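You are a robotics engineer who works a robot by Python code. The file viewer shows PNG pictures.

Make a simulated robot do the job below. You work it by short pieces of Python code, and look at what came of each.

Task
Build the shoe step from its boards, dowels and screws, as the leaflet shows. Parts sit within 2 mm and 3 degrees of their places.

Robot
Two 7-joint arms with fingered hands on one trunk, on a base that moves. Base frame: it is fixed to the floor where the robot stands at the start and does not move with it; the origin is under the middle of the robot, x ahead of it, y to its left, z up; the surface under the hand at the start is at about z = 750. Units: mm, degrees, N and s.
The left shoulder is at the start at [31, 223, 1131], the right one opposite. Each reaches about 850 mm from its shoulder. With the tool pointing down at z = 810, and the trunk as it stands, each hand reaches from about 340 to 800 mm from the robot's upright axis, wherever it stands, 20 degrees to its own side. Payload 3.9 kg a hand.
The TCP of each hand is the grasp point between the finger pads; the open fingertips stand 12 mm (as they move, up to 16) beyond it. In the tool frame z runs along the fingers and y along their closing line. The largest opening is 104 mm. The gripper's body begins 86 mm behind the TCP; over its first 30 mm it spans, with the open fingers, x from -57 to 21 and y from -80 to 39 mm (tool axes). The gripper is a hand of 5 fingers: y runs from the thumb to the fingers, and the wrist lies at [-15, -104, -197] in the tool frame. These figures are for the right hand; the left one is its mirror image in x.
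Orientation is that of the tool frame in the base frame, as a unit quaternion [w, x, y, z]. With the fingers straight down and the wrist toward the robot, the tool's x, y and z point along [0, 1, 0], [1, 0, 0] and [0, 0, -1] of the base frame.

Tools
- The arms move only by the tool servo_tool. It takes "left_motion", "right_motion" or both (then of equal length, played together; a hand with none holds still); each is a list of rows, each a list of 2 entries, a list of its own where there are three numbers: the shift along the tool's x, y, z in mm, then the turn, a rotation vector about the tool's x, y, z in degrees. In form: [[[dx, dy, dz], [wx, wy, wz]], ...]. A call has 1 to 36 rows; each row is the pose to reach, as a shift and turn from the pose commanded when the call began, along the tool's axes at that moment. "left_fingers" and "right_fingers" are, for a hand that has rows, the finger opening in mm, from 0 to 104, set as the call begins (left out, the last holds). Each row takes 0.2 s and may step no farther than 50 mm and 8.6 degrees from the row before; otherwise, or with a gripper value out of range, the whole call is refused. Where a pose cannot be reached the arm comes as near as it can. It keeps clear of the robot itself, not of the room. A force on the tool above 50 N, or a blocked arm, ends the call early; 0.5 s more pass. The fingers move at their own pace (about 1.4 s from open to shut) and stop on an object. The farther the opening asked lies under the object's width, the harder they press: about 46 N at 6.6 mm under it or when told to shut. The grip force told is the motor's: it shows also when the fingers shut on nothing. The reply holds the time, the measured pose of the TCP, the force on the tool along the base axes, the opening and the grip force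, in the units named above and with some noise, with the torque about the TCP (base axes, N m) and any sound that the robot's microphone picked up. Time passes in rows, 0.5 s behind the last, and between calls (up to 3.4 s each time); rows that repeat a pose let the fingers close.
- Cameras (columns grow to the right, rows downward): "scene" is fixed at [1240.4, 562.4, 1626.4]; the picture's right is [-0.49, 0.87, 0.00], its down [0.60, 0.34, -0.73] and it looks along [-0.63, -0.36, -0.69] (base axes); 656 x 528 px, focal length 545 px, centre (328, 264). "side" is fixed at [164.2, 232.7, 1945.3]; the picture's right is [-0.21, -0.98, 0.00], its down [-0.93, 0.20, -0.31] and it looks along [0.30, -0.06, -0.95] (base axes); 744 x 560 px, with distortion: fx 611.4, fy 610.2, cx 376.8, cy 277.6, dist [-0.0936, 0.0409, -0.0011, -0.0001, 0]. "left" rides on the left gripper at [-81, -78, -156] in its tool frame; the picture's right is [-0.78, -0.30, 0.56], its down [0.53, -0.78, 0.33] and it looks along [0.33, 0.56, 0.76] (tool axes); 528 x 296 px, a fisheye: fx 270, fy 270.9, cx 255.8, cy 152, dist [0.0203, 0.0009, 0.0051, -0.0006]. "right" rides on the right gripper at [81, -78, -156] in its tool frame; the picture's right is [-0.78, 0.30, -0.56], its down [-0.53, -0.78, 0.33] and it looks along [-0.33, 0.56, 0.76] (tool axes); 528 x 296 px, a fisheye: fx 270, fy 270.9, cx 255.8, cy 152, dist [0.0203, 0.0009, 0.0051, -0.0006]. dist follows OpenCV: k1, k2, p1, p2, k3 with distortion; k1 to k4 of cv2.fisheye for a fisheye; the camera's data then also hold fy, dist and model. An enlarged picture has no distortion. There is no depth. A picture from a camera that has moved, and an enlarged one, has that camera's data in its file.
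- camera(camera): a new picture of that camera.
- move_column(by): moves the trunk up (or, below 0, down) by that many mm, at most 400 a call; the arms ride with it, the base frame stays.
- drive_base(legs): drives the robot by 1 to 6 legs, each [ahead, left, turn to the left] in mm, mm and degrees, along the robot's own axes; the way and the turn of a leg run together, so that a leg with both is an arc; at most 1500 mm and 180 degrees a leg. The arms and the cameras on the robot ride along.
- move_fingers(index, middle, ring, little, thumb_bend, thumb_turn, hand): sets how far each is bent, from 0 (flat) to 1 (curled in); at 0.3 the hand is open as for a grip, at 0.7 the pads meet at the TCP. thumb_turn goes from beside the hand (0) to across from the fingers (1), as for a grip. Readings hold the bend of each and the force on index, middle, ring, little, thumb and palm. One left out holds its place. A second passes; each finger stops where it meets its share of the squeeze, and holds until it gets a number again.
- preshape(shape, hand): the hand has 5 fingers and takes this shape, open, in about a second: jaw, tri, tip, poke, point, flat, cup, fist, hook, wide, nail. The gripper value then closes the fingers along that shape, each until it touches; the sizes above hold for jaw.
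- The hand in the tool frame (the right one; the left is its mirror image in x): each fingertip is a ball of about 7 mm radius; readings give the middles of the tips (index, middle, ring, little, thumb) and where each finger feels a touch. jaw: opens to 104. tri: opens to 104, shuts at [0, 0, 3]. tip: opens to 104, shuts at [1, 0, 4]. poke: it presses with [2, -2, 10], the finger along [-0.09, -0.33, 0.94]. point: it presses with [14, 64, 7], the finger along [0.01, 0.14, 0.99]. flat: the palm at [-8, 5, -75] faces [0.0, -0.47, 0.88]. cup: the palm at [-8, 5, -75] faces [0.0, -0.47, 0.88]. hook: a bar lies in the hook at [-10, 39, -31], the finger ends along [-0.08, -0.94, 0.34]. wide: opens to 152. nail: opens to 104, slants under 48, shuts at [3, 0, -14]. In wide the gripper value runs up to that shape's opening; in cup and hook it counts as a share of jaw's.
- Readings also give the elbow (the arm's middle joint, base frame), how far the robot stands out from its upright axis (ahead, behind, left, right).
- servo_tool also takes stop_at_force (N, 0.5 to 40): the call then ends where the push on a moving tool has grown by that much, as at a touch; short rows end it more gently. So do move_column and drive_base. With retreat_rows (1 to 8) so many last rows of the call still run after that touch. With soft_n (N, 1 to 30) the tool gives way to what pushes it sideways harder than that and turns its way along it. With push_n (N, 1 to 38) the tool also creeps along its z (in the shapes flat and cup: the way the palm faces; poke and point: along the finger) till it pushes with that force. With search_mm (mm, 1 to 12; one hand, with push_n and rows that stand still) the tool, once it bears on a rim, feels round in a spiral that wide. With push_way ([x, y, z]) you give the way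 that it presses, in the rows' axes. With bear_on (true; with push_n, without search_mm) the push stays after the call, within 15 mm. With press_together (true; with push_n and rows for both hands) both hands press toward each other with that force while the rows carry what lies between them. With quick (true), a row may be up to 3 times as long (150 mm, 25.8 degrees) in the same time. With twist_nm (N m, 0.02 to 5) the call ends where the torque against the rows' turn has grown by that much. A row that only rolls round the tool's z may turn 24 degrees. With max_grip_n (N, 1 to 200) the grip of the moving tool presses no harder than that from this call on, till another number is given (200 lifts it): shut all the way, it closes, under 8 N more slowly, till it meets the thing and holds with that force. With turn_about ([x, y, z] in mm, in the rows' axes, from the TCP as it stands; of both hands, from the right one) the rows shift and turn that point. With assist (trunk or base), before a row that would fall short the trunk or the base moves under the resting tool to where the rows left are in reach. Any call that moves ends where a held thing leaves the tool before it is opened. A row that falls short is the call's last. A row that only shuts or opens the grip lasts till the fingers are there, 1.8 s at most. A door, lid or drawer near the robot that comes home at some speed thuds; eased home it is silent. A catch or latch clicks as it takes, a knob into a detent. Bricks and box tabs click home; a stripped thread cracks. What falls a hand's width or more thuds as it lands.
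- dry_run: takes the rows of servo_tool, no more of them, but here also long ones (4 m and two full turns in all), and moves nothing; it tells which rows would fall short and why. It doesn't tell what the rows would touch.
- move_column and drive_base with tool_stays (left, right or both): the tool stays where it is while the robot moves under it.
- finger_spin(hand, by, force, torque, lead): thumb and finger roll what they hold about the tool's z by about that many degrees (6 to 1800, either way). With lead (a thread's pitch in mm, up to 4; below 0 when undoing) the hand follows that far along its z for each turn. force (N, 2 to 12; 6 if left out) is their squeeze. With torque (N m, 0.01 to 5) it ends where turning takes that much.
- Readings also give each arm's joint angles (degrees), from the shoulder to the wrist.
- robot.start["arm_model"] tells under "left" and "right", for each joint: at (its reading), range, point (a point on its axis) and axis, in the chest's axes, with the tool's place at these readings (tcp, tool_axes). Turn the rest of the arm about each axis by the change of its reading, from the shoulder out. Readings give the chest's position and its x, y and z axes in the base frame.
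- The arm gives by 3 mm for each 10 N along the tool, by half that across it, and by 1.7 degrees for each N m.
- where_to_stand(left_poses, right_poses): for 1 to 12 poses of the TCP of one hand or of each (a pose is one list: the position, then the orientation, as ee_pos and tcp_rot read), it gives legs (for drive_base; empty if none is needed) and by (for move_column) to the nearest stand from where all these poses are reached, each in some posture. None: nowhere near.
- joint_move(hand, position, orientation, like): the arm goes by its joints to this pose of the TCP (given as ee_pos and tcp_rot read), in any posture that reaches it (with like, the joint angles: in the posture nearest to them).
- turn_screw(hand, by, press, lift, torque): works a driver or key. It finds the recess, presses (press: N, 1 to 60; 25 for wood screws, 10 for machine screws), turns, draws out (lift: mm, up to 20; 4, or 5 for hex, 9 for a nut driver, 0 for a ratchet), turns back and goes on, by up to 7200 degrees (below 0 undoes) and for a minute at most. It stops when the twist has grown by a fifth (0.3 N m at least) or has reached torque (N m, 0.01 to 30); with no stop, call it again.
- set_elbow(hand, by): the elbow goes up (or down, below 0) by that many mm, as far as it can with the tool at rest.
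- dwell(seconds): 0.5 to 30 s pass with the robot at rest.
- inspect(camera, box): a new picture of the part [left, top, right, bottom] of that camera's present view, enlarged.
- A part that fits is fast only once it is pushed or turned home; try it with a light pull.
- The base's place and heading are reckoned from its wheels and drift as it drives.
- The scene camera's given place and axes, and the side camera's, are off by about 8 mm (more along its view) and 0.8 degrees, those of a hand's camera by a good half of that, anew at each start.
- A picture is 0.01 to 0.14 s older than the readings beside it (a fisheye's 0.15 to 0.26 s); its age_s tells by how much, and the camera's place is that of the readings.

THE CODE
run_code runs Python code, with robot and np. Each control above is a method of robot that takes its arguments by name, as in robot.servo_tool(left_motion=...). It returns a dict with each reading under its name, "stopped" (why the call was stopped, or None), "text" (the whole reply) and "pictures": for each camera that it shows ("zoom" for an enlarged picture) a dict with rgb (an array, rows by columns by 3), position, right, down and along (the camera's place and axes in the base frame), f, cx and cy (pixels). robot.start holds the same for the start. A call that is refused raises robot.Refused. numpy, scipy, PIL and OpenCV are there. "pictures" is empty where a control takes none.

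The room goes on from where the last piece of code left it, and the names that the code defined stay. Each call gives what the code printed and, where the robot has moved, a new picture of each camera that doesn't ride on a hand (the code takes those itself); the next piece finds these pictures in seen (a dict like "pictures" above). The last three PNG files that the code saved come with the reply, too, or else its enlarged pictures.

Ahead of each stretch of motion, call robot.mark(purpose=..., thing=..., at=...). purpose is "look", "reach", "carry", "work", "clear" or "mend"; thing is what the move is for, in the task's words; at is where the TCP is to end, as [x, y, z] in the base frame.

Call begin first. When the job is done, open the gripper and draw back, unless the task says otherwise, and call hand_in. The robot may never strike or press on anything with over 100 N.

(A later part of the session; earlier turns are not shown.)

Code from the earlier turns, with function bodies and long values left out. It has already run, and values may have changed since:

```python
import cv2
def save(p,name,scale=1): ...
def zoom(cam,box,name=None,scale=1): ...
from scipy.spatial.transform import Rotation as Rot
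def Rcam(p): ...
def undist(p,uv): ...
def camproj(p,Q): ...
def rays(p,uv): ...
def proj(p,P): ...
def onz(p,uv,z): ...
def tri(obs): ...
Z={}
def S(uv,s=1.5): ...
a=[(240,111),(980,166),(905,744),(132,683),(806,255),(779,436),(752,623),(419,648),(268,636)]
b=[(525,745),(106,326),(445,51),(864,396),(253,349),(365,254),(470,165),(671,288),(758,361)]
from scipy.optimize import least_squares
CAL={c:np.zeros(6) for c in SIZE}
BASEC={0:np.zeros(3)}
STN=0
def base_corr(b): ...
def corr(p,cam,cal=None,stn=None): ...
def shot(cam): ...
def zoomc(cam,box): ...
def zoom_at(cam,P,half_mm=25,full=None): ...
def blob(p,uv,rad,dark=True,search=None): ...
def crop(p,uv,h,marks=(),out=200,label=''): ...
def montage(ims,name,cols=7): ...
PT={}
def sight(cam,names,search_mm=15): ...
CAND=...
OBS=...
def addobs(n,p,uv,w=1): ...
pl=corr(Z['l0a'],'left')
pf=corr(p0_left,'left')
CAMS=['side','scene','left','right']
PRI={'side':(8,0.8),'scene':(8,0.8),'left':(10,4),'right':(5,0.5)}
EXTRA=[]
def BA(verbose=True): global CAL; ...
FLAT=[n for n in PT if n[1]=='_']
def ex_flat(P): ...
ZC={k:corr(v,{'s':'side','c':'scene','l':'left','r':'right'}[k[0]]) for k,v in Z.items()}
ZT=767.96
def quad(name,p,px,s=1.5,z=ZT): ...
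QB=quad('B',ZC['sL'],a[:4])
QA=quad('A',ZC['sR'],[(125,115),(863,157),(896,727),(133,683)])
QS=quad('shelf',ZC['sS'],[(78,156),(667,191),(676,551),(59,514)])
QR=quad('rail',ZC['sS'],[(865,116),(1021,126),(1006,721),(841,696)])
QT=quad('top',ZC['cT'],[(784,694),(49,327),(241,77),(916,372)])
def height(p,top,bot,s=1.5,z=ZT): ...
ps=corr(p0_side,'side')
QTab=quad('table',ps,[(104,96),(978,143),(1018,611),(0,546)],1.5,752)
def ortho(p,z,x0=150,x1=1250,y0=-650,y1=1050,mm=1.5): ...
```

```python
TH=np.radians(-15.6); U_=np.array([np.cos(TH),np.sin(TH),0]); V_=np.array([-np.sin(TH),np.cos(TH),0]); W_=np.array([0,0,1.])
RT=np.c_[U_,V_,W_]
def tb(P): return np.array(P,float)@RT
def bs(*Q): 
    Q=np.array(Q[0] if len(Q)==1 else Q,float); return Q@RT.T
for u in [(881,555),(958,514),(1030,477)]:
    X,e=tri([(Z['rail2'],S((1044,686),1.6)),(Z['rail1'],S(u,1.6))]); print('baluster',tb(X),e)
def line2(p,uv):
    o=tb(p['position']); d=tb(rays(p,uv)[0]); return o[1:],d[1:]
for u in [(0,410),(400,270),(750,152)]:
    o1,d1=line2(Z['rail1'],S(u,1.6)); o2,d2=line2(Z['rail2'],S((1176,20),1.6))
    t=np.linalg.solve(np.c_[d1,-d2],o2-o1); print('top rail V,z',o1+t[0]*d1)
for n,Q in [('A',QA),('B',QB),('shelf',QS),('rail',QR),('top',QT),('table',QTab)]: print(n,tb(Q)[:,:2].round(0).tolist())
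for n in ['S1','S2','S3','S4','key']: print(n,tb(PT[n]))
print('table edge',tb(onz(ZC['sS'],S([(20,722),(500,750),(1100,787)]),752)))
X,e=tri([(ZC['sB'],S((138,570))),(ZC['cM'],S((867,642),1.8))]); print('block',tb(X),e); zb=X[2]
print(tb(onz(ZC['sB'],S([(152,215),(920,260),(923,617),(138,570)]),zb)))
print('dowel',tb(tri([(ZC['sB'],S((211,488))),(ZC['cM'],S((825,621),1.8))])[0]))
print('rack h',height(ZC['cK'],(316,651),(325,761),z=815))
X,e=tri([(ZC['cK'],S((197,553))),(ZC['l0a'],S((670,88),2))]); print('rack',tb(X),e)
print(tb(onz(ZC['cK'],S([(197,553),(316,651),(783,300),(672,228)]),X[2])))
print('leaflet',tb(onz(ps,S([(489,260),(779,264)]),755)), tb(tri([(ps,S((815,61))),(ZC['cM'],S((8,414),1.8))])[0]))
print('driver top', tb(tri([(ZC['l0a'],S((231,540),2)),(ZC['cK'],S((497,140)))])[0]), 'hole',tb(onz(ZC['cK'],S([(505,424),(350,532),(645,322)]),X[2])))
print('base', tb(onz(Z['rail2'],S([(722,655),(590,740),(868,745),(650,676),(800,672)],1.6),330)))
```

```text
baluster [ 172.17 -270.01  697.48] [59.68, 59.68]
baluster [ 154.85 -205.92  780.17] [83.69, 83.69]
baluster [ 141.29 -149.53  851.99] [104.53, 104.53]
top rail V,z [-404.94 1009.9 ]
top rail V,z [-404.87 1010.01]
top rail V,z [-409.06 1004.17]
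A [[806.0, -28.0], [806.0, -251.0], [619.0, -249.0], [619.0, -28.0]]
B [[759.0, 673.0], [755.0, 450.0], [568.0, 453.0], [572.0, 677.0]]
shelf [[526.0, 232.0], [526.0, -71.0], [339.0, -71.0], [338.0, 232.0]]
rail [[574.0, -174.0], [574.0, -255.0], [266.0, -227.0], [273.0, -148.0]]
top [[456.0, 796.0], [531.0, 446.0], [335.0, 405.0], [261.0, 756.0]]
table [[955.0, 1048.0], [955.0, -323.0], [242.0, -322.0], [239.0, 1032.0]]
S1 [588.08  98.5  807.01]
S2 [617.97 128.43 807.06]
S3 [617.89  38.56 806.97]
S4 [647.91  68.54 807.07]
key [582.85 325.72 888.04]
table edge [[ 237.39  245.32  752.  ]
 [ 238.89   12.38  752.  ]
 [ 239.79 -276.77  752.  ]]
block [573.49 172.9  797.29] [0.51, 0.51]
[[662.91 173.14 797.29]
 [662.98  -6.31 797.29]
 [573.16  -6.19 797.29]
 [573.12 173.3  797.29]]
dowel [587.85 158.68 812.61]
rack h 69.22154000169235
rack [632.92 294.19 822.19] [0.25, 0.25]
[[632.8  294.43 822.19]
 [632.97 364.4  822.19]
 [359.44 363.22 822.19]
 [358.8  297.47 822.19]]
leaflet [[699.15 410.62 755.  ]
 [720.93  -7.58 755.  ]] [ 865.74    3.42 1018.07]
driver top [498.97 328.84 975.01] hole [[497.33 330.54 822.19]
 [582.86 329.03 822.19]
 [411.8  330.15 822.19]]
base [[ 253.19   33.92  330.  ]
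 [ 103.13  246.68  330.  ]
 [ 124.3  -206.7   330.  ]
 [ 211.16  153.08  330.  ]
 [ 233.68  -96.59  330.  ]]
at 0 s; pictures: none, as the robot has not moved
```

```python
AM=robot.start['arm_model']; ST=dict(robot.start)
ARM={}
for h in AM:
    m=AM[h]; ax=np.array(m['axis']); ax/=np.linalg.norm(ax,axis=1)[:,None]; T=np.array(m['tool_axes']).T; U,_,Vt=np.linalg.svd(T)
    ARM[h]=dict(at=np.array(m['at']),rng=np.array(m['range']),pt=np.array(m['point']),ax=ax,tcp=np.array(m['tcp']),R=U@Vt)
def rod(a,t):
    K=np.array([[0,-a[2],a[1]],[a[2],0,-a[0]],[-a[1],a[0],0]]); return np.eye(3)+np.sin(t)*K+(1-np.cos(t))*K@K
def fk(h,q):
    m=ARM[h]; R=np.eye(3); t=np.zeros(3); P=np.zeros((7,3)); A=np.zeros((7,3))
    for i in range(7):
        P[i]=R@m['pt'][i]+t; A[i]=R@m['ax'][i]; Ri=rod(m['ax'][i],np.radians(q[i]-m['at'][i])); t=t+R@(m['pt'][i]-Ri@m['pt'][i]); R=R@Ri
    return R@m['tcp']+t,R@m['R'],P,A
def ik(h,p,R,q0,iters=60,pref=None,gain=0.05):
    m=ARM[h]; q=np.array(q0,float); lo=m['rng'][:,0]+3; hi=m['rng'][:,1]-3; mid=(lo+hi)/2; half=(hi-lo)/2
    for it in range(iters):
        t,Rt,P,A=fk(h,q); e=np.r_[(p-t)/200,Rot.from_matrix(R@Rt.T).as_rotvec()]
        J=np.r_[np.cross(A,t-P).T/200,A.T]; g=-((q-mid)/half)**5*gain*4
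        if pref is not None: g=g+np.radians(pref-q)*gain
        if it>iters-8: g=g*0
        free=np.ones(7,bool)
        for k in range(3):
            Jf=J*free; Ji=Jf.T@np.linalg.inv(Jf@Jf.T+1e-3*np.eye(6)); dq=Ji@e+(np.eye(7)-Ji@Jf)@(g*free)
            bad=((q<=lo+1e-6)&(dq<0))|((q>=hi-1e-6)&(dq>0))
            if not (bad&free).any(): break
            free&=~bad
        dq=np.degrees(dq); dq*=min(1,15/max(1e-9,np.abs(dq).max())); q=np.clip(q+dq,lo,hi)
    t,Rt,P,A=fk(h,q); return q,np.linalg.norm(p-t),np.degrees(Rot.from_matrix(R@Rt.T).magnitude()),P
def q2R(q): return Rot.from_quat([q[1],q[2],q[3],q[0]]).as_matrix()
def R2q(R): q=Rot.from_matrix(R).as_quat(); return [float(q[3]),float(q[0]),float(q[1]),float(q[2])]
for h in ARM:
    t,R,P,A=fk(h,np.zeros(7)); print(h,'zero pose\n',P,'\n',A,'\n',t,'\n',R)
r=robot.dry_run(right_motion=[[[0,0,-50],[0,0,0]],[[100,0,-50],[0,0,40]]]); print(r)
print(robot.where_to_stand(right_poses=[[[400,-100,800],[0,0.707,0.707,0]]]))
```

```text
left zero pose
 [[  39.2   153.7    -0.4 ]
 [  39.21  223.2    -0.41]
 [  39.33  223.2   -98.67]
 [  59.48  223.18 -328.01]
 [  39.55  223.14 -424.88]
 [  39.71  223.09 -630.46]
 [  39.77  223.1  -685.45]] 
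 [[ 0. -1.  0.]
 [ 1. -0.  0.]
 [-0.  0.  1.]
 [-0. -1.  0.]
 [-0.  0.  1.]
 [-0. -1.  0.]
 [-0.  0.  1.]] 
 [   4.58  208.11 -850.89] 
 [[ 0.   0.8 -0.6]
 [ 1.  -0.  -0. ]
 [-0.  -0.6 -0.8]]
right zero pose
 [[  39.2  -153.4    -0.3 ]
 [  39.19 -222.9    -0.29]
 [  39.26 -222.9   -98.56]
 [  59.41 -222.95 -327.89]
 [  39.54 -222.89 -424.7 ]
 [  39.63 -222.85 -630.27]
 [  39.56 -222.87 -685.25]] 
 [[ 0. -1.  0.]
 [-1. -0. -0.]
 [ 0. -0. -1.]
 [ 0. -1.  0.]
 [ 0. -0. -1.]
 [ 0. -1.  0.]
 [ 0. -0. -1.]] 
 [   4.36 -207.89 -850.69] 
 [[-0.   0.8 -0.6]
 [ 1.   0.  -0. ]
 [ 0.  -0.6 -0.8]]
{'stopped': None, 'text': 'every row is in reach\nright fingertips at the last pose, as now bent (base frame): [[498.0, -158.0, 1084.0], [487.0, -172.0, 1083.0], [477.0, -185.0, 1087.0], [465.0, -195.0, 1106.0], [404.0, -88.0, 1085.0]]', 'every row is in reach': '', 'right fingertips at the last pose, as now bent (base frame)': [[498.0, -158.0, 1084.0], [487.0, -172.0, 1083.0], [477.0, -185.0, 1087.0], [465.0, -195.0, 1106.0], [404.0, -88.0, 1085.0]], 'pictures': {}}
Traceback (most recent call last):
  File "code14", line 34, in <module>
    print(robot.where_to_stand(right_poses=[[[400,-100,800],[0,0.707,0.707,0]]]))
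          ~~~~~~~~~~~~~~~~~~~~^^^^^^^^^^^^^^^^^^^^^^^^^^^^^^^^^^^^^^^^^^^^^^^^^^
Refused: a pose must be a list of 7 entries
at 0 s; pictures: scene, side
```

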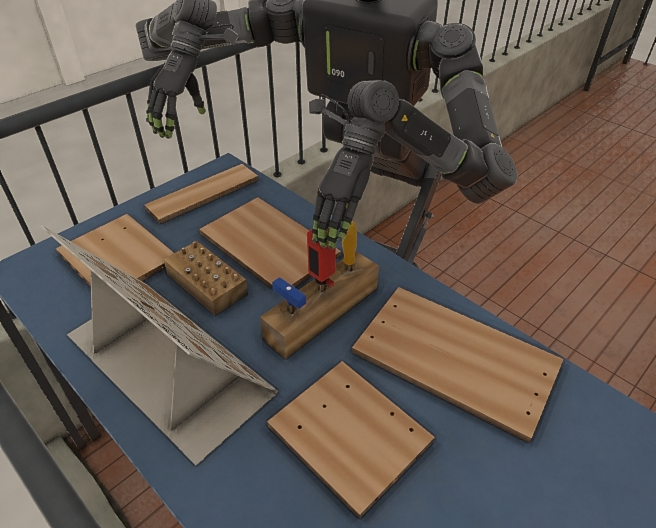

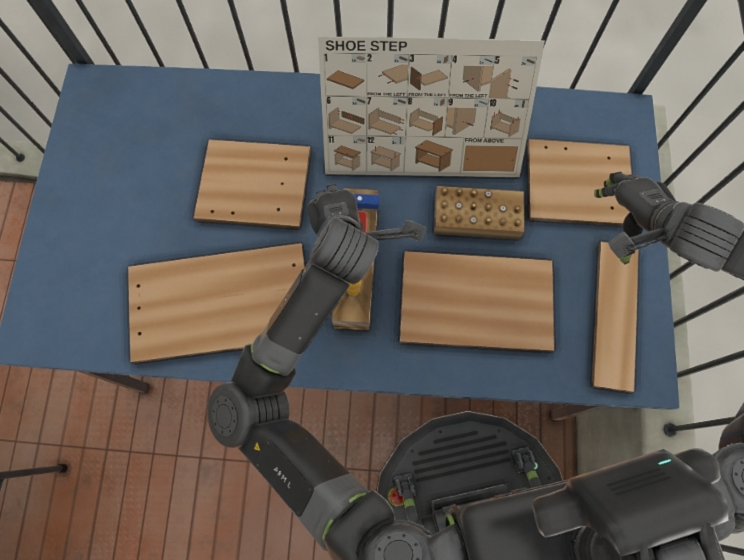

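```python
def Rx(a): return Rot.from_euler('x',a,degrees=True).as_matrix()
def Ry(a): return Rot.from_euler('y',a,degrees=True).as_matrix()
def Rz(a): return Rot.from_euler('z',a,degrees=True).as_matrix()
DOWN=np.array([[0,1,0],[1,0,0],[0,0,-1.]]).T     # table axes: fingers down, wrist toward the robot
PALM=np.array([[0,1,0],[0,0,1],[1,0,0.]]).T      # table axes: z ahead, fingers on top
def down(yaw): return Rz(yaw)@DOWN
def ahead(roll,yaw=0): return Rz(yaw)@Rx(roll)@PALM   # roll +90: right hand's index up
def chest_at(u,v,hd,z=1134.8,pitch=4.3,fx=-8.7): return np.array([u,v,0])+Rz(hd)@np.array([fx,0,z]),Rz(hd)@Ry(pitch)
def interp(W,step=25,ang=6):
    out=[]
    for (p0,R0),(p1,R1) in zip(W[:-1],W[1:]):
        p0=np.array(p0,float);p1=np.array(p1,float); rv=Rot.from_matrix(R1@R0.T).as_rotvec(); n=max(1,int(np.ceil(max(np.linalg.norm(p1-p0)/step,np.degrees(np.linalg.norm(rv))/ang))))
        out+=[(p0+(p1-p0)*k/n,Rot.from_rotvec(rv*k/n).as_matrix()@R0,k==n) for k in range(1,n+1)]
    return out
def sim(h,ch,W,q0,show=True,gain=0.02):
    c,Rc=ch; q,e,ea,P=ik(h,(np.array(W[0][0])-c)@Rc,Rc.T@W[0][1],q0,80,gain=gain); worst=e; log=[]
    if show: print(' start',q.round(0),'err %.1f %.1f'%(e,ea),'elbow',(c+Rc@P[3]).round(0))
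    for p,R,key in interp(W):
        q1,e,ea,P=ik(h,(p-c)@Rc,Rc.T@R,q,14,gain=gain); dq=np.abs(q1-q).max(); q=q1; worst=max(worst,e+3*ea); log.append((p,R,q,c+P@Rc.T,dq))
        if key and show: print(' ',p.round(0),q.round(0),'worst %.1f maxdq %.0f'%(worst,max(l[4] for l in log[-15:])),'elbow',(c+Rc@P[3]).round(0),'wrist',(c+Rc@P[5]).round(0)); worst=0
    return q,log
ch=chest_at(-150,130,0)
W=[((480,80,830),down(40)),((480,80,778),down(40)),((304,80,778),down(40)),((280,70,860),down(30)),((130,30,800),ahead(0)),((222,30,760),ahead(0)),((260,30,980),ahead(0)),((380,-40,980),ahead(-90))]
for q0 in [(60,35,-38,100,42,-90,41),ST['right_joint angles']]:
    print(q0); q,_=sim('right',ch,W,q0)
    print('stand 2'); ch2=chest_at(0,130,-12,1230,2)
    W2=[((420,-80,980),ahead(-90)),((420,-80,953),ahead(-90)),((430,-80,1000),ahead(-90)),((480,-110,1000),ahead(0)),((600,-211,920),ahead(90)),((675,-211,869),ahead(90)),((600,-180,950),ahead(90)),((480,-110,1000),ahead(0)),((420,-80,980),ahead(-90)),((430,-50,1000),ahead(0)),((400,80,869),ahead(90))]
    q,_=sim('right',ch2,W2,q)
```

```text
(60, 35, -38, 100, 42, -90, 41)
 start [ 66.  17. -57.  67.  56. -62.  -1.] err 0.0 0.0 elbow [ 165. -174.  990.]
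  [480.  80. 778.] [ 63.  16. -59.  62.  56. -56.  -4.] worst 0.0 maxdq 2 elbow [ 158. -167.  973.] wrist [410.   1. 975.]
  [304.  80. 778.] [ 49.  34. -63. 109.  39. -66.  26.] worst 0.0 maxdq 8 elbow [  85. -260.  937.] wrist [234.   1. 975.]
  [280.  70. 860.] [ 56.  36. -61. 122.  40. -82.  42.] worst 0.0 maxdq 8 elbow [ 104. -269.  968.] wrist [ 197.    5. 1057.]
  [130.  30. 800.] [  -0.   30.  -74.   96. -126.  -94.  118.] worst 0.0 maxdq 14 elbow [-137. -242.  840.] wrist [-67.  15. 695.]
  [222.  30. 760.] [   9.   24.  -71.   80. -119.  -91.  129.] worst 0.0 maxdq 14 elbow [ -86. -209.  827.] wrist [ 25.  15. 655.]
  [260.  30. 980.] [  15.   34.  -62.  124. -102.  -68.   98.] worst 0.0 maxdq 6 elbow [ -60. -261.  856.] wrist [ 63.  15. 876.]
  [380. -40. 980.] [ 53.  65. -70. 123. -41. -20.  19.] worst 0.0 maxdq 10 elbow [   1. -383. 1036.] wrist [ 183. -144.  995.]
stand 2
 start [ 26.  60. -62. 121. -97. -14.  56.] err 0.0 0.0 elbow [   5. -381. 1070.]
  [420. -80. 953.] [  28.   59.  -68.  117. -105.  -19.   63.] worst 0.0 maxdq 5 elbow [  12. -379. 1067.] wrist [ 223. -184.  968.]
  [ 430.  -80. 1000.] [ 28.  60. -60. 122. -87. -11.  49.] worst 0.0 maxdq 11 elbow [  10. -382. 1073.] wrist [ 233. -184. 1015.]
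  [ 480. -110. 1000.] [  32.   41.  -74.   97. -100.  -70.  134.] worst 0.0 maxdq 19 elbow [  76. -317. 1006.] wrist [ 283. -125.  895.]
  [ 600. -211.  920.] [ 16. -14.   6.  75. -96. -23. 169.] worst 68.2 maxdq 20 elbow [ 93. -37. 924.] wrist [ 387. -103.  895.]
  [ 675. -211.  869.] [ 26. -12.   6.  53. -93. -24. 169.] worst 140.6 maxdq 20 elbow [143. -60. 943.] wrist [ 429. -100.  854.]
  [ 600. -180.  950.] [ 18. -11.  -5.  79. -90. -33. 169.] worst 131.1 maxdq 14 elbow [101. -54. 924.] wrist [403. -76. 936.]
  [ 480. -110. 1000.] [  25.   38.  -63.   97. -106.  -64.  136.] worst 7.2 maxdq 10 elbow [  54. -303.  985.] wrist [ 283. -125.  895.]
  [420. -80. 980.] [ 36.  62. -74. 121. -93. -20.  55.] worst 0.0 maxdq 13 elbow [  22. -390. 1091.] wrist [ 223. -184.  995.]
  [ 430.  -50. 1000.] [  27.   37.  -76.  105. -103.  -73.  123.] worst 0.0 maxdq 11 elbow [  60. -298.  983.] wrist [233. -65. 895.]
  [400.  80. 869.] [  6.   7. -70.  85. -80. -96. 169.] worst 153.3 maxdq 16 elbow [   7. -118.  902.] wrist [171. 127. 831.]
[79.6, 54.9, -50.4, 124.3, -115.7, 99.9, -122.9]
 start [  94.   21. -110.   68.  -90.   35. -169.] err 0.8 0.5 elbow [ 194. -191. 1122.]
  [480.  80. 778.] [  90.   18. -114.   64.  -90.   28. -169.] worst 4.0 maxdq 2 elbow [ 196. -177. 1099.] wrist [405.   3. 975.]
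  [304.  80. 778.] [  84.   36. -107.  109. -137.   44. -126.] worst 0.0 maxdq 9 elbow [ 151. -271. 1079.] wrist [234.   1. 975.]
  [280.  70. 860.] [  89.   40.  -99.  122. -133.   62. -116.] worst 0.0 maxdq 9 elbow [ 142. -289. 1106.] wrist [ 197.    5. 1057.]
  [130.  30. 800.] [ 102.   -4. -144.  135. -161.  112.  -29.] worst 280.2 maxdq 59 elbow [ 205.  -57. 1162.] wrist [ 23.  62. 950.]
  [222.  30. 760.] [  90.   -4. -144.  111. -161.  112.  -28.] worst 272.3 maxdq 11 elbow [ 205.  -60. 1092.] wrist [ 88. 104. 865.]
  [260.  30. 980.] [ 131.    0. -144.  141. -161.  112.  -27.] worst 235.4 maxdq 5 elbow [ 154.  -81. 1313.] wrist [  74.   40. 1047.]
  [380. -40. 980.] [ 127.   55. -131.  125. -161.   26. -169.] worst 176.3 maxdq 51 elbow [  56. -353. 1228.] wrist [ 206. -112. 1123.]
stand 2
 start [ 115.   49. -130.  130. -161.   28. -169.] err 53.3 37.7 elbow [ 143. -370. 1307.]
  [420. -80. 953.] [ 112.   47. -130.  128. -161.   28. -169.] worst 176.1 maxdq 2 elbow [ 157. -364. 1297.] wrist [ 286. -131. 1152.]
  [ 430.  -80. 1000.] [ 117.   50. -130.  130. -161.   27. -169.] worst 166.7 maxdq 3 elbow [ 137. -372. 1312.] wrist [ 280. -139. 1182.]
  [ 480. -110. 1000.] [   4.   22.  -19.   94. -161.  -37. -169.] worst 159.9 maxdq 16 elbow [  -9. -213.  923.] wrist [ 291. -181.  897.]
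  [ 600. -211.  920.] [  20.  -20.   15.   73. -124.  -18. -169.] worst 54.2 maxdq 5 elbow [117. -13. 940.] wrist [ 403. -107.  904.]
  [ 675. -211.  869.] [  41.   -7.   -8.   29. -119.  -41. -145.] worst 0.0 maxdq 16 elbow [205. -99. 987.] wrist [ 478. -106.  854.]
  [ 600. -180.  950.] [  18.  -20.    9.   75. -122.  -22. -169.] worst 16.1 maxdq 16 elbow [110. -10. 938.] wrist [405. -79. 916.]
  [ 480. -110. 1000.] [   4.   22.  -19.   94. -161.  -37. -169.] worst 66.8 maxdq 5 elbow [  -9. -213.  923.] wrist [ 291. -181.  897.]
  [420. -80. 980.] [ 115.   49. -130.  130. -161.   28. -169.] worst 168.2 maxdq 17 elbow [ 143. -370. 1307.] wrist [ 277. -135. 1170.]
  [ 430.  -50. 1000.] [  -3.   22.  -22.  103. -161.  -36. -169.] worst 169.5 maxdq 17 elbow [ -49. -205.  921.] wrist [ 247. -143.  899.]
  [400.  80. 869.] [ -11.  -18.  -40.   78. -117.  -68. -169.] worst 89.0 maxdq 9 elbow [-47.  29. 926.] wrist [203. 185. 854.]
at 0 s; pictures: none, as the robot has not moved
```

```python
ch=chest_at(-150,130,0)
W=[((130,30,800),ahead(0)),((222,30,760),ahead(0)),((260,30,980),ahead(0)),((380,-40,980),ahead(-90))]
q,_=sim('right',ch,W,(0,25,-50,90,40,90,-40))
ch2=chest_at(0,130,-12,1230,2)
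q,_=sim('right',ch2,W2,q)
print('flexed family at the inverted pose')
q,_=sim('right',ch2,W2,(26,60,-62,121,80,14,-120))
print('palm up')
W=[((130,130,800),ahead(180)),((222,130,760),ahead(180)),((260,130,980),ahead(180)),((380,-40,980),ahead(270))]
W3=[((420,-80,980),ahead(-90)),((420,-80,953),ahead(-90)),((430,-80,1000),ahead(-90)),((480,-110,1000),ahead(180)),((600,-211,920),ahead(90)),((675,-211,869),ahead(90)),((600,-180,950),ahead(90)),((480,-110,1000),ahead(180)),((420,-80,980),ahead(-90)),((430,-50,1000),ahead(180)),((400,80,869),ahead(90))]
for q0 in [(0,25,-50,100,90,30,90),(0,25,-50,100,-90,-30,-90),(0,25,-50,100,90,-30,90),(0,25,-50,100,-90,30,-90)]:
    print(q0); q,_=sim('right',ch,W,q0); q,_=sim('right',ch2,W3,q)
```

```text
w [  15. -258.  946.] wrist [ 283. -125.  896.]
  [420. -80. 980.] [ 10.  53. -41. 121.  31.   3. -78.] worst 0.0 maxdq 5 elbow [ -28. -352. 1025.] wrist [ 223. -184.  995.]
  [ 430.  -50. 1000.] [  3.  25. -43. 105.  53.  50. -45.] worst 0.0 maxdq 4 elbow [ -24. -223.  926.] wrist [233. -65. 896.]
  [400.  80. 869.] [ -2. -10. -54.  78.  79.  80.   7.] worst 0.0 maxdq 4 elbow [-14. -21. 909.] wrist [203. 184. 854.]
palm up
(0, 25, -50, 100, 90, 30, 90)
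 start [-21.   2. -60. 124. 118.  72.  50.] err 0.0 0.0 elbow [-249.  -86.  830.]
  [222. 130. 760.] [ -8.  -1. -50. 112. 131.  67.  50.] worst 0.0 maxdq 3 elbow [-178.  -73.  809.] wrist [ 25. 145. 864.]
  [260. 130. 980.] [ 12. -20. -49. 130. 135. 102.  19.] worst 0.0 maxdq 5 elbow [-65.  33. 833.] wrist [  63.  145. 1084.]
  [380. -40. 980.] [ 34.  60. -47. 123. 161.  15. 169.] worst 150.7 maxdq 111 elbow [ -21. -369.  984.] wrist [ 182. -144.  991.]
 start [  7.  51. -37. 121. 152.  -3. 160.] err 0.0 0.0 elbow [ -35. -343. 1015.]
  [420. -80. 953.] [  3.  47. -34. 117. 150.  -7. 158.] worst 0.0 maxdq 2 elbow [ -43. -326.  997.] wrist [ 223. -185.  968.]
  [ 430.  -80. 1000.] [ 13.  53. -40. 122. 154.  -0. 163.] worst 0.0 maxdq 5 elbow [ -17. -355. 1029.] wrist [ 233. -185. 1015.]
  [ 480. -110. 1000.] [ 103.   41. -144.  124.  161.   55.  131.] worst 62.9 maxdq 14 elbow [ 189. -348. 1261.] wrist [ 261. -143. 1050.]
  [ 600. -211.  920.] [ 22.   7. -25.  73. 104.  47.   1.] worst 106.6 maxdq 100 elbow [ 104. -153.  929.] wrist [ 403. -107.  905.]
  [ 675. -211.  869.] [ 43.  -1. -33.  29.  89.  48.  33.] worst 0.0 maxdq 16 elbow [ 208. -126.  991.] wrist [ 478. -107.  854.]
  [ 600. -180.  950.] [ 22.   4. -25.  79. 106.  49.  -7.] worst 0.0 maxdq 16 elbow [ 105. -133.  926.] wrist [403. -76. 935.]
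  [ 480. -110. 1000.] [  8. -20.  -9. 124. 161.  79. -11.] worst 32.8 maxdq 14 elbow [ 57.   8. 925.] wrist [ 289.  -56. 1109.]
  [420. -80. 980.] [  7.  51. -37. 121. 151.  -3. 162.] worst 184.4 maxdq 97 elbow [ -35. -343. 1015.] wrist [ 223. -185.  995.]
  [ 430.  -50. 1000.] [  60.   50. -100.  134.  161.   74.   92.] worst 87.9 maxdq 44 elbow [ 121. -366. 1105.] wrist [ 202.  -80. 1045.]
  [400.  80. 869.] [  1.  -8. -58.  78.  84.  84.   6.] worst 0.0 maxdq 91 elbow [ -1. -34. 906.] wrist [203. 184. 854.]
(0, 25, -50, 100, -90, -30, -90)
 start [ -12.    6.  -66.  124.  -58.  -82. -124.] err 0.0 0.0 elbow [-204. -110.  815.]
  [222. 130. 760.] [   2.    7.  -60.  112.  -44.  -77. -120.] worst 0.0 maxdq 3 elbow [-121. -114.  804.] wrist [ 25. 145. 864.]
  [260. 130. 980.] [  24.  -11.  -54.  130.  -36. -112. -148.] worst 0.0 maxdq 6 elbow [ -2. -15. 835.] wrist [  63.  145. 1085.]
  [380. -40. 980.] [ 14.  36. -13. 123.  52. -28. -99.] worst 0.0 maxdq 7 elbow [ -57. -281.  870.] wrist [ 183. -144.  995.]
 start [  12.   55.  -44.  121.   54.    4. -100.] err 0.0 0.0 elbow [ -23. -357. 1032.]
  [420. -80. 953.] [ 13.  54. -49. 117.  50.   9. -97.] worst 0.0 maxdq 3 elbow [ -18. -357. 1032.] wrist [ 223. -184.  968.]
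  [ 430.  -80. 1000.] [ 13.  53. -40. 122.  52.  -0. -96.] worst 0.0 maxdq 5 elbow [ -17. -355. 1029.] wrist [ 233. -184. 1015.]
  [ 480. -110. 1000.] [  51.   46.  -69.  126.   14.  -72. -115.] worst 0.0 maxdq 5 elbow [ 121. -349. 1073.] wrist [ 283.  -95. 1104.]
  [ 600. -211.  920.] [  65.   25. -110.   73.  -22.  -85. -145.] worst 0.0 maxdq 5 elbow [ 221. -269. 1084.] wrist [ 403. -106.  905.]
  [ 675. -211.  869.] [  58.    5. -104.   29.  -28.  -63. -137.] worst 0.0 maxdq 16 elbow [ 244. -159. 1039.] wrist [ 478. -107.  854.]
  [ 600. -180.  950.] [  64.   25. -103.   79.  -23.  -88. -152.] worst 0.0 maxdq 16 elbow [ 221. -268. 1083.] wrist [403. -75. 935.]
  [ 480. -110. 1000.] [  63.   48.  -83.  126.   15.  -70. -105.] worst 0.0 maxdq 4 elbow [ 139. -361. 1117.] wrist [ 283.  -95. 1104.]
  [420. -80. 980.] [  8.  52. -39. 121.   6.   3. -53.] worst 0.0 maxdq 6 elbow [ -31. -348. 1021.] wrist [ 223. -184.  995.]
  [ 430.  -50. 1000.] [  58.   39.  -83.  134.    8.  -85. -102.] worst 0.0 maxdq 6 elbow [ 160. -328. 1080.] wrist [ 233.  -35. 1104.]
  [400.  80. 869.] [  25.   -1.  -90.   78.  -63. -110. -169.] worst 0.0 maxdq 17 elbow [112. -95. 926.] wrist [203. 185. 854.]
(0, 25, -50, 100, 90, -30, 90)
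 start [-53. -20. -30. 131. -24. -27. 169.] err 17.3 12.8 elbow [-367.   29.  953.]
  [222. 130. 760.] [-31. -20. -21. 119. -16. -34. 169.] worst 61.3 maxdq 5 elbow [-279.   26.  870.] wrist [ 19.  74. 851.]
  [260. 130. 980.] [ -2. -20. -37. 141. -31. -86. 169.] worst 86.1 maxdq 7 elbow [-136.   30.  828.] wrist [  55.   70. 1060.]
  [380. -40. 980.] [  8. -20.  22. 108.  84. -58. 169.] worst 152.4 maxdq 19 elbow [-80.  12. 823.] wrist [ 190. -117.  876.]
 start [ -8. -20.  21. 110.  85. -71. 169.] err 25.4 16.3 elbow [-27.  16. 919.]
  [420. -80. 953.] [ -7. -20.  22. 108.  84. -73. 169.] worst 68.1 maxdq 1 elbow [-23.  14. 919.] wrist [ 218. -169.  907.]
  [ 430.  -80. 1000.] [ -6. -20.  19. 111.  85. -70. 169.] worst 83.9 maxdq 2 elbow [-18.  14. 919.] wrist [ 229. -162.  931.]
  [ 480. -110. 1000.] [  8. -18.  -2. 126.  -5. -81. 162.] worst 80.5 maxdq 7 elbow [ 58.  -7. 921.] wrist [ 283.  -95. 1105.]
  [ 600. -211.  920.] [ 17.  -2. -11.  76. -79. -36. 169.] worst 47.6 maxdq 17 elbow [ 87. -99. 917.] wrist [ 389. -103.  900.]
  [ 675. -211.  869.] [ 29.  -4. -10.  54. -77. -32. 169.] worst 96.1 maxdq 17 elbow [ 149. -101.  945.] wrist [ 445. -107.  878.]
  [ 600. -180.  950.] [ 18. -11.  -5.  79. -90. -33. 169.] worst 110.4 maxdq 17 elbow [101. -54. 924.] wrist [403. -76. 936.]
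  [ 480. -110. 1000.] [  8. -19.  -2. 126.  -5. -81. 161.] worst 0.0 maxdq 10 elbow [ 59.  -3. 922.] wrist [ 283.  -95. 1105.]
  [420. -80. 980.] [ -8. -20.  21. 110.  85. -71. 169.] worst 74.4 maxdq 7 elbow [-27.  16. 919.] wrist [ 217. -164.  921.]
  [ 430.  -50. 1000.] [ -4. -20. -16. 134. -15. -79. 168.] worst 71.0 maxdq 7 elbow [ -2.  22. 922.] wrist [ 233.  -35. 1105.]
  [400.  80. 869.] [ -13.  -12.  -43.   88. -104.  -68.  169.] worst 175.9 maxdq 15 elbow [-64.  -2. 917.] wrist [191. 155. 871.]
(0, 25, -50, 100, -90, 30, -90)
 start [ -56.  -20.  -25.  123. -161.    5.  -49.] err 28.2 17.8 elbow [-376.   27.  965.]
  [222. 130. 760.] [ -33.  -20.  -15.  111. -161.   15.  -41.] worst 91.7 maxdq 5 elbow [-290.   24.  877.] wrist [ -1.  63. 796.]
  [260. 130. 980.] [ -12.  -20.  -11.  141. -161.   66.  -26.] worst 159.7 maxdq 11 elbow [-189.   23.  832.] wrist [ 68. -17. 987.]
  [380. -40. 980.] [  12.   27.   -7.  123. -123.   35.   71.] worst 142.1 maxdq 64 elbow [ -62. -240.  844.] wrist [ 183. -144.  995.]
 start [ -1.  42. -25. 121. -81.  13.  28.] err 0.0 0.0 elbow [ -55. -305.  980.]
  [420. -80. 953.] [ -4.  36. -21. 117. -74.  18.  16.] worst 0.0 maxdq 7 elbow [ -66. -277.  960.] wrist [ 223. -184.  968.]
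  [ 430.  -80. 1000.] [  9.  51. -36. 122. -91.   4.  45.] worst 0.0 maxdq 20 elbow [ -25. -344. 1015.] wrist [ 233. -184. 1015.]
  [ 480. -110. 1000.] [  85.   46. -107.  125. -161.   65.   90.] worst 6.5 maxdq 28 elbow [ 169. -363. 1193.] wrist [ 286.  -95. 1111.]
  [ 600. -211.  920.] [  85.    8. -144.   72. -161.   88.   54.] worst 37.4 maxdq 21 elbow [ 290. -196. 1172.] wrist [423. -73. 929.]
  [ 675. -211.  869.] [  66.   -5. -144.   23. -161.   63.   47.] worst 36.1 maxdq 21 elbow [ 270. -116. 1069.] wrist [497. -82. 872.]
  [ 600. -180.  950.] [  89.    7. -144.   78. -161.   92.   54.] worst 30.8 maxdq 21 elbow [ 295. -190. 1194.] wrist [415. -52. 952.]
  [ 480. -110. 1000.] [  85.   46. -107.  125. -161.   65.   90.] worst 18.3 maxdq 22 elbow [ 169. -363. 1193.] wrist [ 286.  -95. 1111.]
  [420. -80. 980.] [  0.  44. -26. 121. -79.  11.  27.] worst 5.6 maxdq 24 elbow [ -52. -312.  985.] wrist [ 223. -184.  995.]
  [ 430.  -50. 1000.] [ 116.   13. -144.  134. -161.   71.  139.] worst 43.2 maxdq 34 elbow [ 264. -219. 1343.] wrist [ 234.  -31. 1108.]
  [400.  80. 869.] [  75.  -20. -144.   88. -148.  112.   66.] worst 75.4 maxdq 12 elbow [ 289.  -33. 1124.] wrist [228. 161. 900.]
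at 0 s; pictures: none, as the robot has not moved
```

```python
LOG=[]
def upd(r,show=True):
    ST.update({k:v for k,v in r.items() if k not in('pictures','text')}); LOG.append(r['text']); ST['reply']=r
    extra={k:v for k,v in r.items() if k not in robot.start and not k.endswith('touches')}
    if show:
        print('t=%.1f'%ST['time_s'],'STOPPED: '+str(r['stopped']) if r['stopped'] else '',extra if extra else '')
    return r
def pose(h):
    Rb,t=base_corr(BASEC[STN]); return tb(Rb@np.array(ST[h+'_ee_pos'])+t),RT.T@Rb@q2R(ST[h+'_tcp_rot'])
def tobase(p,R):
    Rb,t=base_corr(BASEC[STN]); return Rb.T@(bs(p)-t),Rb.T@RT@R
def tbc(P):
    Rb,t=base_corr(BASEC[STN]); return tb(np.array(P,float)@Rb.T+t)
def chest():
    Rb,t=base_corr(BASEC[STN]); A=np.array(ST['chest axes']).T; U,_,Vt=np.linalg.svd(A); return tbc(ST['chest position']),RT.T@Rb@U@Vt
def info(*hs):
    for h in hs or('left','right'):
        p,R=pose(h); print(h,'p',p.round(1),'z',R[:,2].round(3),'y',R[:,1].round(3),'F',tb(ST[h+'_wrist_force']).round(1),'M',tb(ST[h+'_moment']).round(2),'gap',ST[h+'_finger_gap'],'grip',ST[h+'_grasp_force'],'ff',ST[h+'_finger forces'],'q',np.round(ST[h+'_joint angles']).astype(int).tolist(),'elb',tbc(ST[h+'_elbow']).round(0))
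def mark(purpose,thing,at): robot.mark(purpose=purpose,thing=thing,at=[float(round(x,1)) for x in bs(at)])
def path(W,v=40,w=7,k=3,n=None):
    P=[np.array(p,float) for p,R in W]; Rs=[R for p,R in W]
    d=[max(np.linalg.norm(P[i+1]-P[i])/v,np.degrees(Rot.from_matrix(Rs[i+1]@Rs[i].T).magnitude())/w,1e-3) for i in range(len(P)-1)]
    s=np.r_[0,np.cumsum(d)]; m=int(np.ceil(s[-1]-1e-6)) if n is None else n-k+1; m=max(m,1)
    from scipy.spatial.transform import Slerp
    t=np.clip(np.arange(-k+2,m+k)/m,0,1)*s[-1]; pp=np.array([np.interp(t,s,np.array(P)[:,j]) for j in range(3)]).T; qq=Slerp(s,Rot.from_matrix(Rs))(t)
    return [(pp[i:i+k].mean(0),qq[i:i+k].mean().as_matrix()) for i in range(len(t)-k+1)]
def torows(h,L):
    p0,R0=pose(h); return [[[float(x) for x in R0.T@(p-p0)],[float(x) for x in np.degrees(Rot.from_matrix(R0.T@R).as_rotvec())]] for p,R in L]
def plan(left=None,right=None,v=40,w=7,k=3,hold=0):
    T={h:[pose(h)]+[(np.array(p,float),pose(h)[1] if R is None else R) for p,R in W] for h,W in(('left',left),('right',right)) if W}
    n=max(len(path(W,v,w,k)) for W in T.values()); L={h:path(W,v,w,k,n) for h,W in T.items()}
    return {h:l+[l[-1]]*hold for h,l in L.items()}
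def dry(left=None,right=None,**kw):
    L=plan(left,right,**kw); r=robot.dry_run(**{h+'_motion':torows(h,l) for h,l in L.items()}); print('dry',len(list(L.values())[0]),'rows:',[t for t in r['text'].split('\n') if 'fingertips' not in t]); return 'every row is in reach' in r['text']
def go(left=None,right=None,v=40,w=7,k=3,hold=0,lf=None,rf=None,check=True,show=True,**kw):
    L=plan(left,right,v,w,k,hold); a={h+'_motion':torows(h,l) for h,l in L.items()}
    if check:
        r=robot.dry_run(**a)
        if 'every row is in reach' not in r['text']: raise RuntimeError(r['text'])
    if lf is not None: a['left_fingers']=lf
    if rf is not None: a['right_fingers']=rf
    r=upd(robot.servo_tool(**a,**kw),show)
    if show: info(*L)
    return r
def stand():
    x,y,hd=ST['robot x, y, heading']; c,Rc=chest(); return tbc([x,y,0])[:2],np.degrees(np.arctan2(-Rc[0,1],Rc[1,1]))
def leg(p,hd,u,v,h1):
    d=Rz(hd)[:2,:2].T@(np.array([u,v])-p); t=np.radians(h1-hd)
    if abs(t)>1e-4: d=np.linalg.solve(np.array([[np.sin(t),-(1-np.cos(t))],[1-np.cos(t),np.sin(t)]])/t,d)
    return [float(d[0]),float(d[1]),float(h1-hd)]
def drive(*T,**kw):
    global STN
    p,hd=stand(); legs=[]
    for u,v,h1 in T: legs.append(leg(p,hd,u,v,h1)); p,hd=np.array([u,v]),h1
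    r=upd(robot.drive_base(legs=legs,**kw)); STN+=1; BASEC[STN]=BASEC[STN-1].copy(); print('legs',np.round(legs,1).tolist(),'stand',stand()); return r
print(stand(),chest()); info()
print('posts',tb(onz(ps,[(65,468)],0)))
ch=chest_at(-130,170,0)
sim('left',ch,[((465,80,900),down(-40)),((465,80,778),down(-40)),((285,80,778),down(-40)),((400,200,950),down(-30))],ST['left_joint angles'])
# the same hover pose, seen from the present stand
p,hd=stand(); hov=np.r_[p,0]+Rz(hd)@np.array([465+130,80-170,930]); print(hov)
dry(left=[(pose('left')[0]+[0,-40,40],down(hd-8)),(hov+[0,40,60],down(hd-34)),(hov,down(hd-40))])
```

```text
(array([0.2 , 3.38]), np.float64(15.59956915606086)) (array([  -8.  ,   -3.69, 1134.8 ]), array([[ 0.96, -0.27,  0.07],
       [ 0.27,  0.96,  0.02],
       [-0.08,  0.  ,  1.  ]]))
left p [468.9 337.1 990.4] z [-0.  0. -1.] y [ 0.96  0.27 -0.  ] F [ 0.5 -0.6 -0.2] M [0.   0.03 0.03] gap 103.8 grip 0.1 ff [0.0, 0.1, 0.1, 0.0, 0.0, 0.0] q [65, 35, -38, 106, 42, -102, 41] elb [ 164.  460. 1008.]
right p [ 494.3  -96.2 1035.7] z [-0. -0. -1.] y [ 0.96  0.27 -0.  ] F [ 0.7 -0.2  0.6] M [-0.02 -0.05  0.01] gap 103.6 grip 0.0 ff [0.0, 0.1, 0.0, 0.1, 0.0, 0.0] q [80, 55, -50, 124, -116, 100, -123] elb [ 350. -403. 1093.]
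posts [[  23.04 1228.36    0.  ]]
 start [ 77.   4. -67.  67.  54. -67.  18.] err 0.0 0.0 elbow [ 216.  397. 1042.]
  [465.  80. 778.] [ 68.   2. -73.  59.  50. -53.  16.] worst 0.0 maxdq 3 elbow [197. 388. 991.] wrist [395. 159. 975.]
  [285.  80. 778.] [ 58.  14. -79. 103.  30. -71.  46.] worst 0.0 maxdq 8 elbow [163. 456. 944.] wrist [215. 159. 975.]
  [400. 200. 950.] [ 81.  28. -70. 100.  58. -76.  38.] worst 0.0 maxdq 6 elbow [ 192.  530. 1069.] wrist [ 317.  265. 1147.]
[597.48  76.7  930.  ]
dry 11 rows: ['every row is in reach']
at 0 s; pictures: scene, side
```

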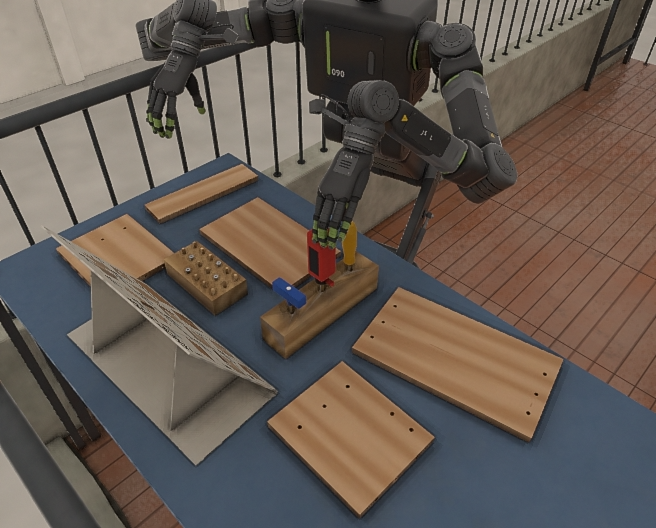

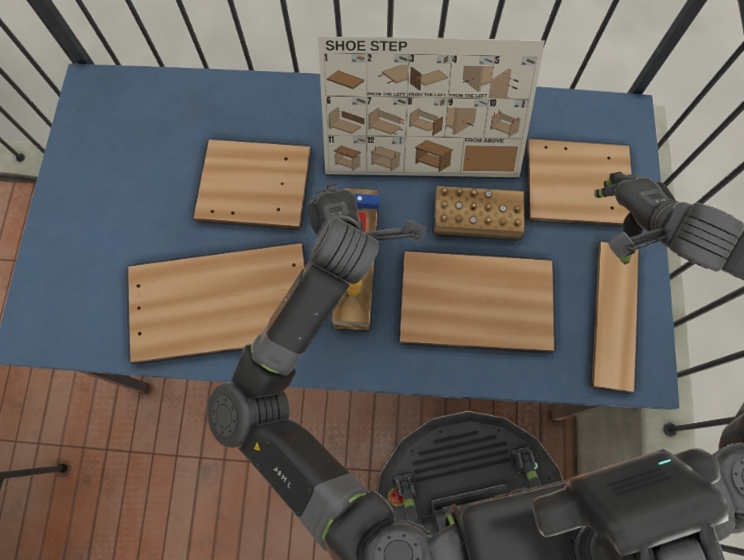

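```python
mark('reach','shelf board',(465,80,930))
go(left=[(pose('left')[0]+[0,-25,45],down(hd-5)),(hov+[-10,60,70],down(hd-32)),(hov,down(hd-40))],lf=76)
print(ST['chest position'],ST['left_fingertips'])
PT['drv']=bs(499,329,975)
def survey(cams,names=None,search=8):
    global CAND
    CAND=[];IMS=[]
    for cam in cams:
        o,i=sight(cam,names or list(PT),search); CAND+=o; IMS+=i
    for k,im in enumerate(IMS): cv2.putText(im,str(k),(2,145),cv2.FONT_HERSHEY_SIMPLEX,0.5,(0,255,255),1)
    if IMS: montage(IMS,'a.png',9)
survey(['left'])
save(shot('left'),'b.png',2)
```

```text
t=3.4  {"left joints allow a turn about the tool's z of": [60.0, -90.0]}
left p [598.   76.6 929.9] z [ 0.  0. -1.] y [ 0.91 -0.41  0.  ] F [0.2 0.2 0.5] M [-0.02 -0.01  0.02] gap 77.0 grip 0.1 ff [0.1, 0.1, 0.0, 0.1, 0.0, 0.0] q [72, 0, -51, 68, 44, -77, 12] elb [ 273.  291. 1020.]
[-7.9, -0.7, 1134.8] [[-5.7, 44.8, 3.9], [11.8, 44.9, 3.8], [26.8, 45.2, -0.1], [42.3, 47.3, -13.6], [0.2, -45.6, 3.2]]
at 3 s; pictures: scene, side, a.png, b.png
```

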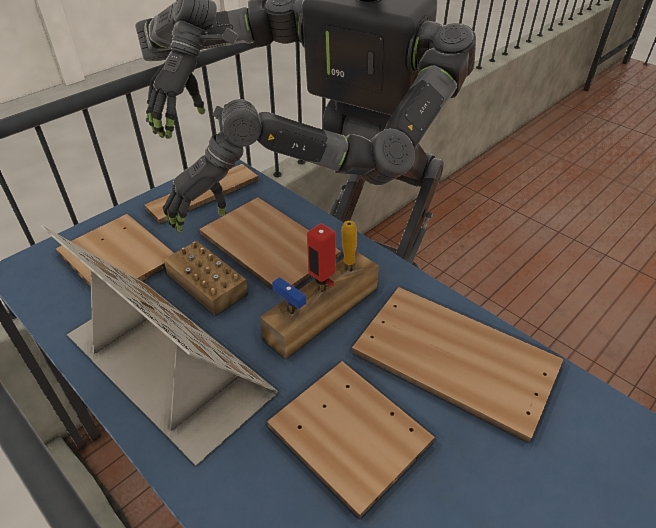

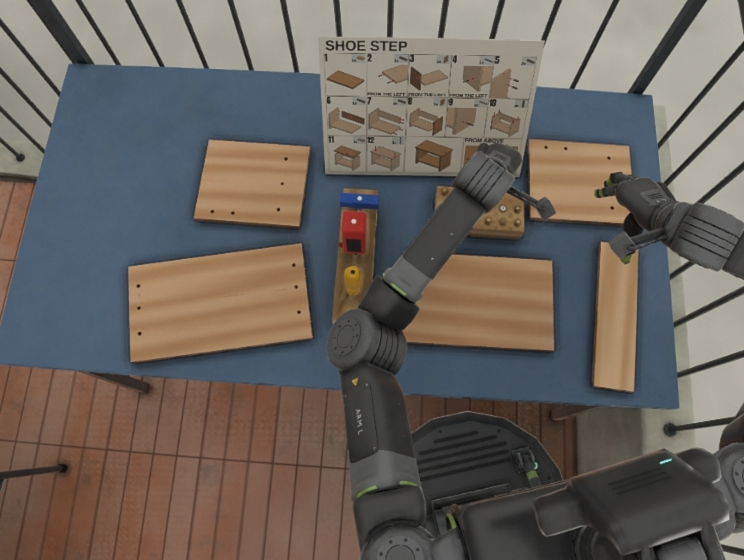

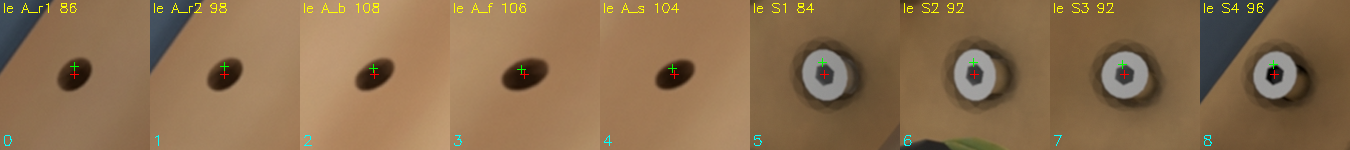

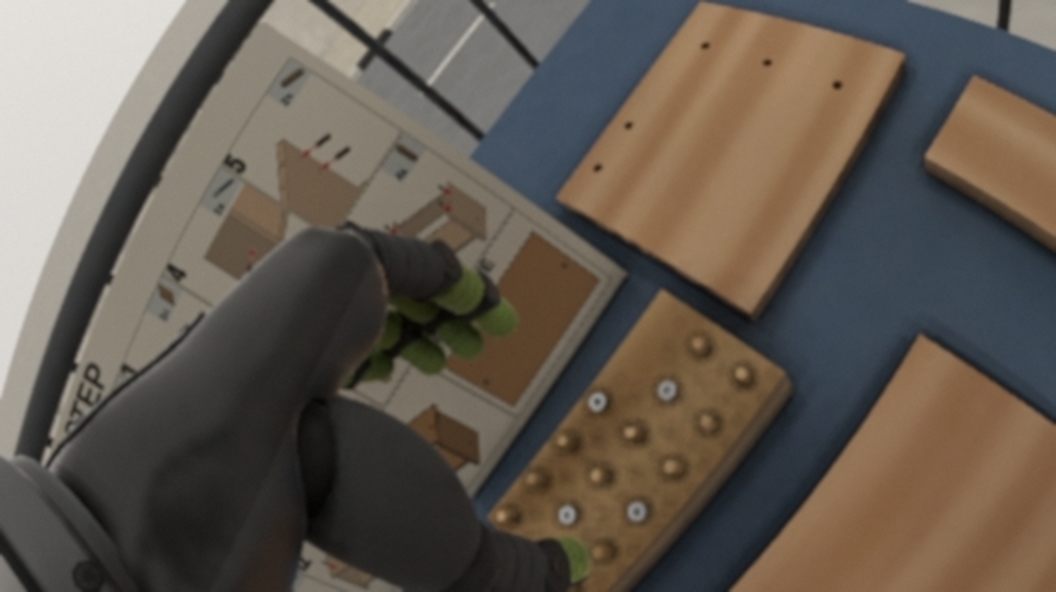

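```python
OBS+=CAND
OBS[:]=[o for o in OBS if o.get('w',1)>0.5]
survey(['side','scene'],['key','drv','T_rs','T_r2'],10)
OBS+=[o for o in CAND if not(o['cam']=='scene' and o['n']!='drv')]
BA(); 
for n in ['S1','S2','S3','S4','key','drv','A_f','A_b','B_f']: print(n,tb(PT[n]))
save(zoomc('side',[320,180,400,340]),'b.png',1.5)
mark('reach','shelf board',(465,80,930))
drive((-130,170,0)); info()
```

```text
side [ 2.01  1.95  4.11 -0.35  0.08 -0.02] rms 0.03
scene [ 1.95  6.16 -2.73  0.21  0.65  0.19] rms 0.03
left [-2.37 -9.03  9.43  0.21 -0.69  0.02] rms 0.09
right [-1.79 -0.09 -2.15 -0.19  0.09 -0.28] rms 0.08
stands {}
worst [('left', 'B_f', np.int64(45), np.float64(0.2)), ('right', 'S3', np.int64(43), np.float64(0.15)), ('left', 'T_r1', np.int64(47), np.float64(0.15)), ('right', 'A_r1', np.int64(36), np.float64(0.13)), ('left', 'S1', np.int64(53), np.float64(0.11))]
S1 [588.7  101.09 807.63]
S2 [618.6  130.96 807.68]
S3 [618.41  41.21 807.6 ]
S4 [648.43  71.11 807.68]
key [583.8  328.02 888.56]
drv [498.45 329.59 978.11]
A_f [ 653.07 -199.92  768.73]
A_b [ 772.56 -200.12  768.74]
B_f [722.96 500.41 768.73]
t=5.4  
legs [[-106.7, 183.3, -15.6]] stand (array([-129.78,  164.35]), np.float64(-0.2793622657789986))
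left p [467.6  73.3 931. ] z [ 0.  0. -1.] y [ 0.77 -0.64  0.  ] F [-0.3  0.8 -0.5] M [-0.01 -0.05  0.  ] gap 77.0 grip 0.0 ff [0.0, 0.1, 0.1, 0.1, 0.0, 0.1] q [72, 0, -51, 68, 44, -77, 12] elb [ 209.  370. 1018.]
right p [ 319.4  -64.1 1037.4] z [-0.  0. -1.] y [ 1. -0. -0.] F [-0.1  0.6  0.3] M [ 0.01 -0.02  0.03] gap 103.6 grip 0.0 ff [0.0, 0.0, 0.1, 0.0, 0.1, 0.0] q [80, 55, -50, 124, -116, 100, -123] elb [  99. -320. 1095.]
at 5 s; pictures: scene, side, a.png, b.png
```

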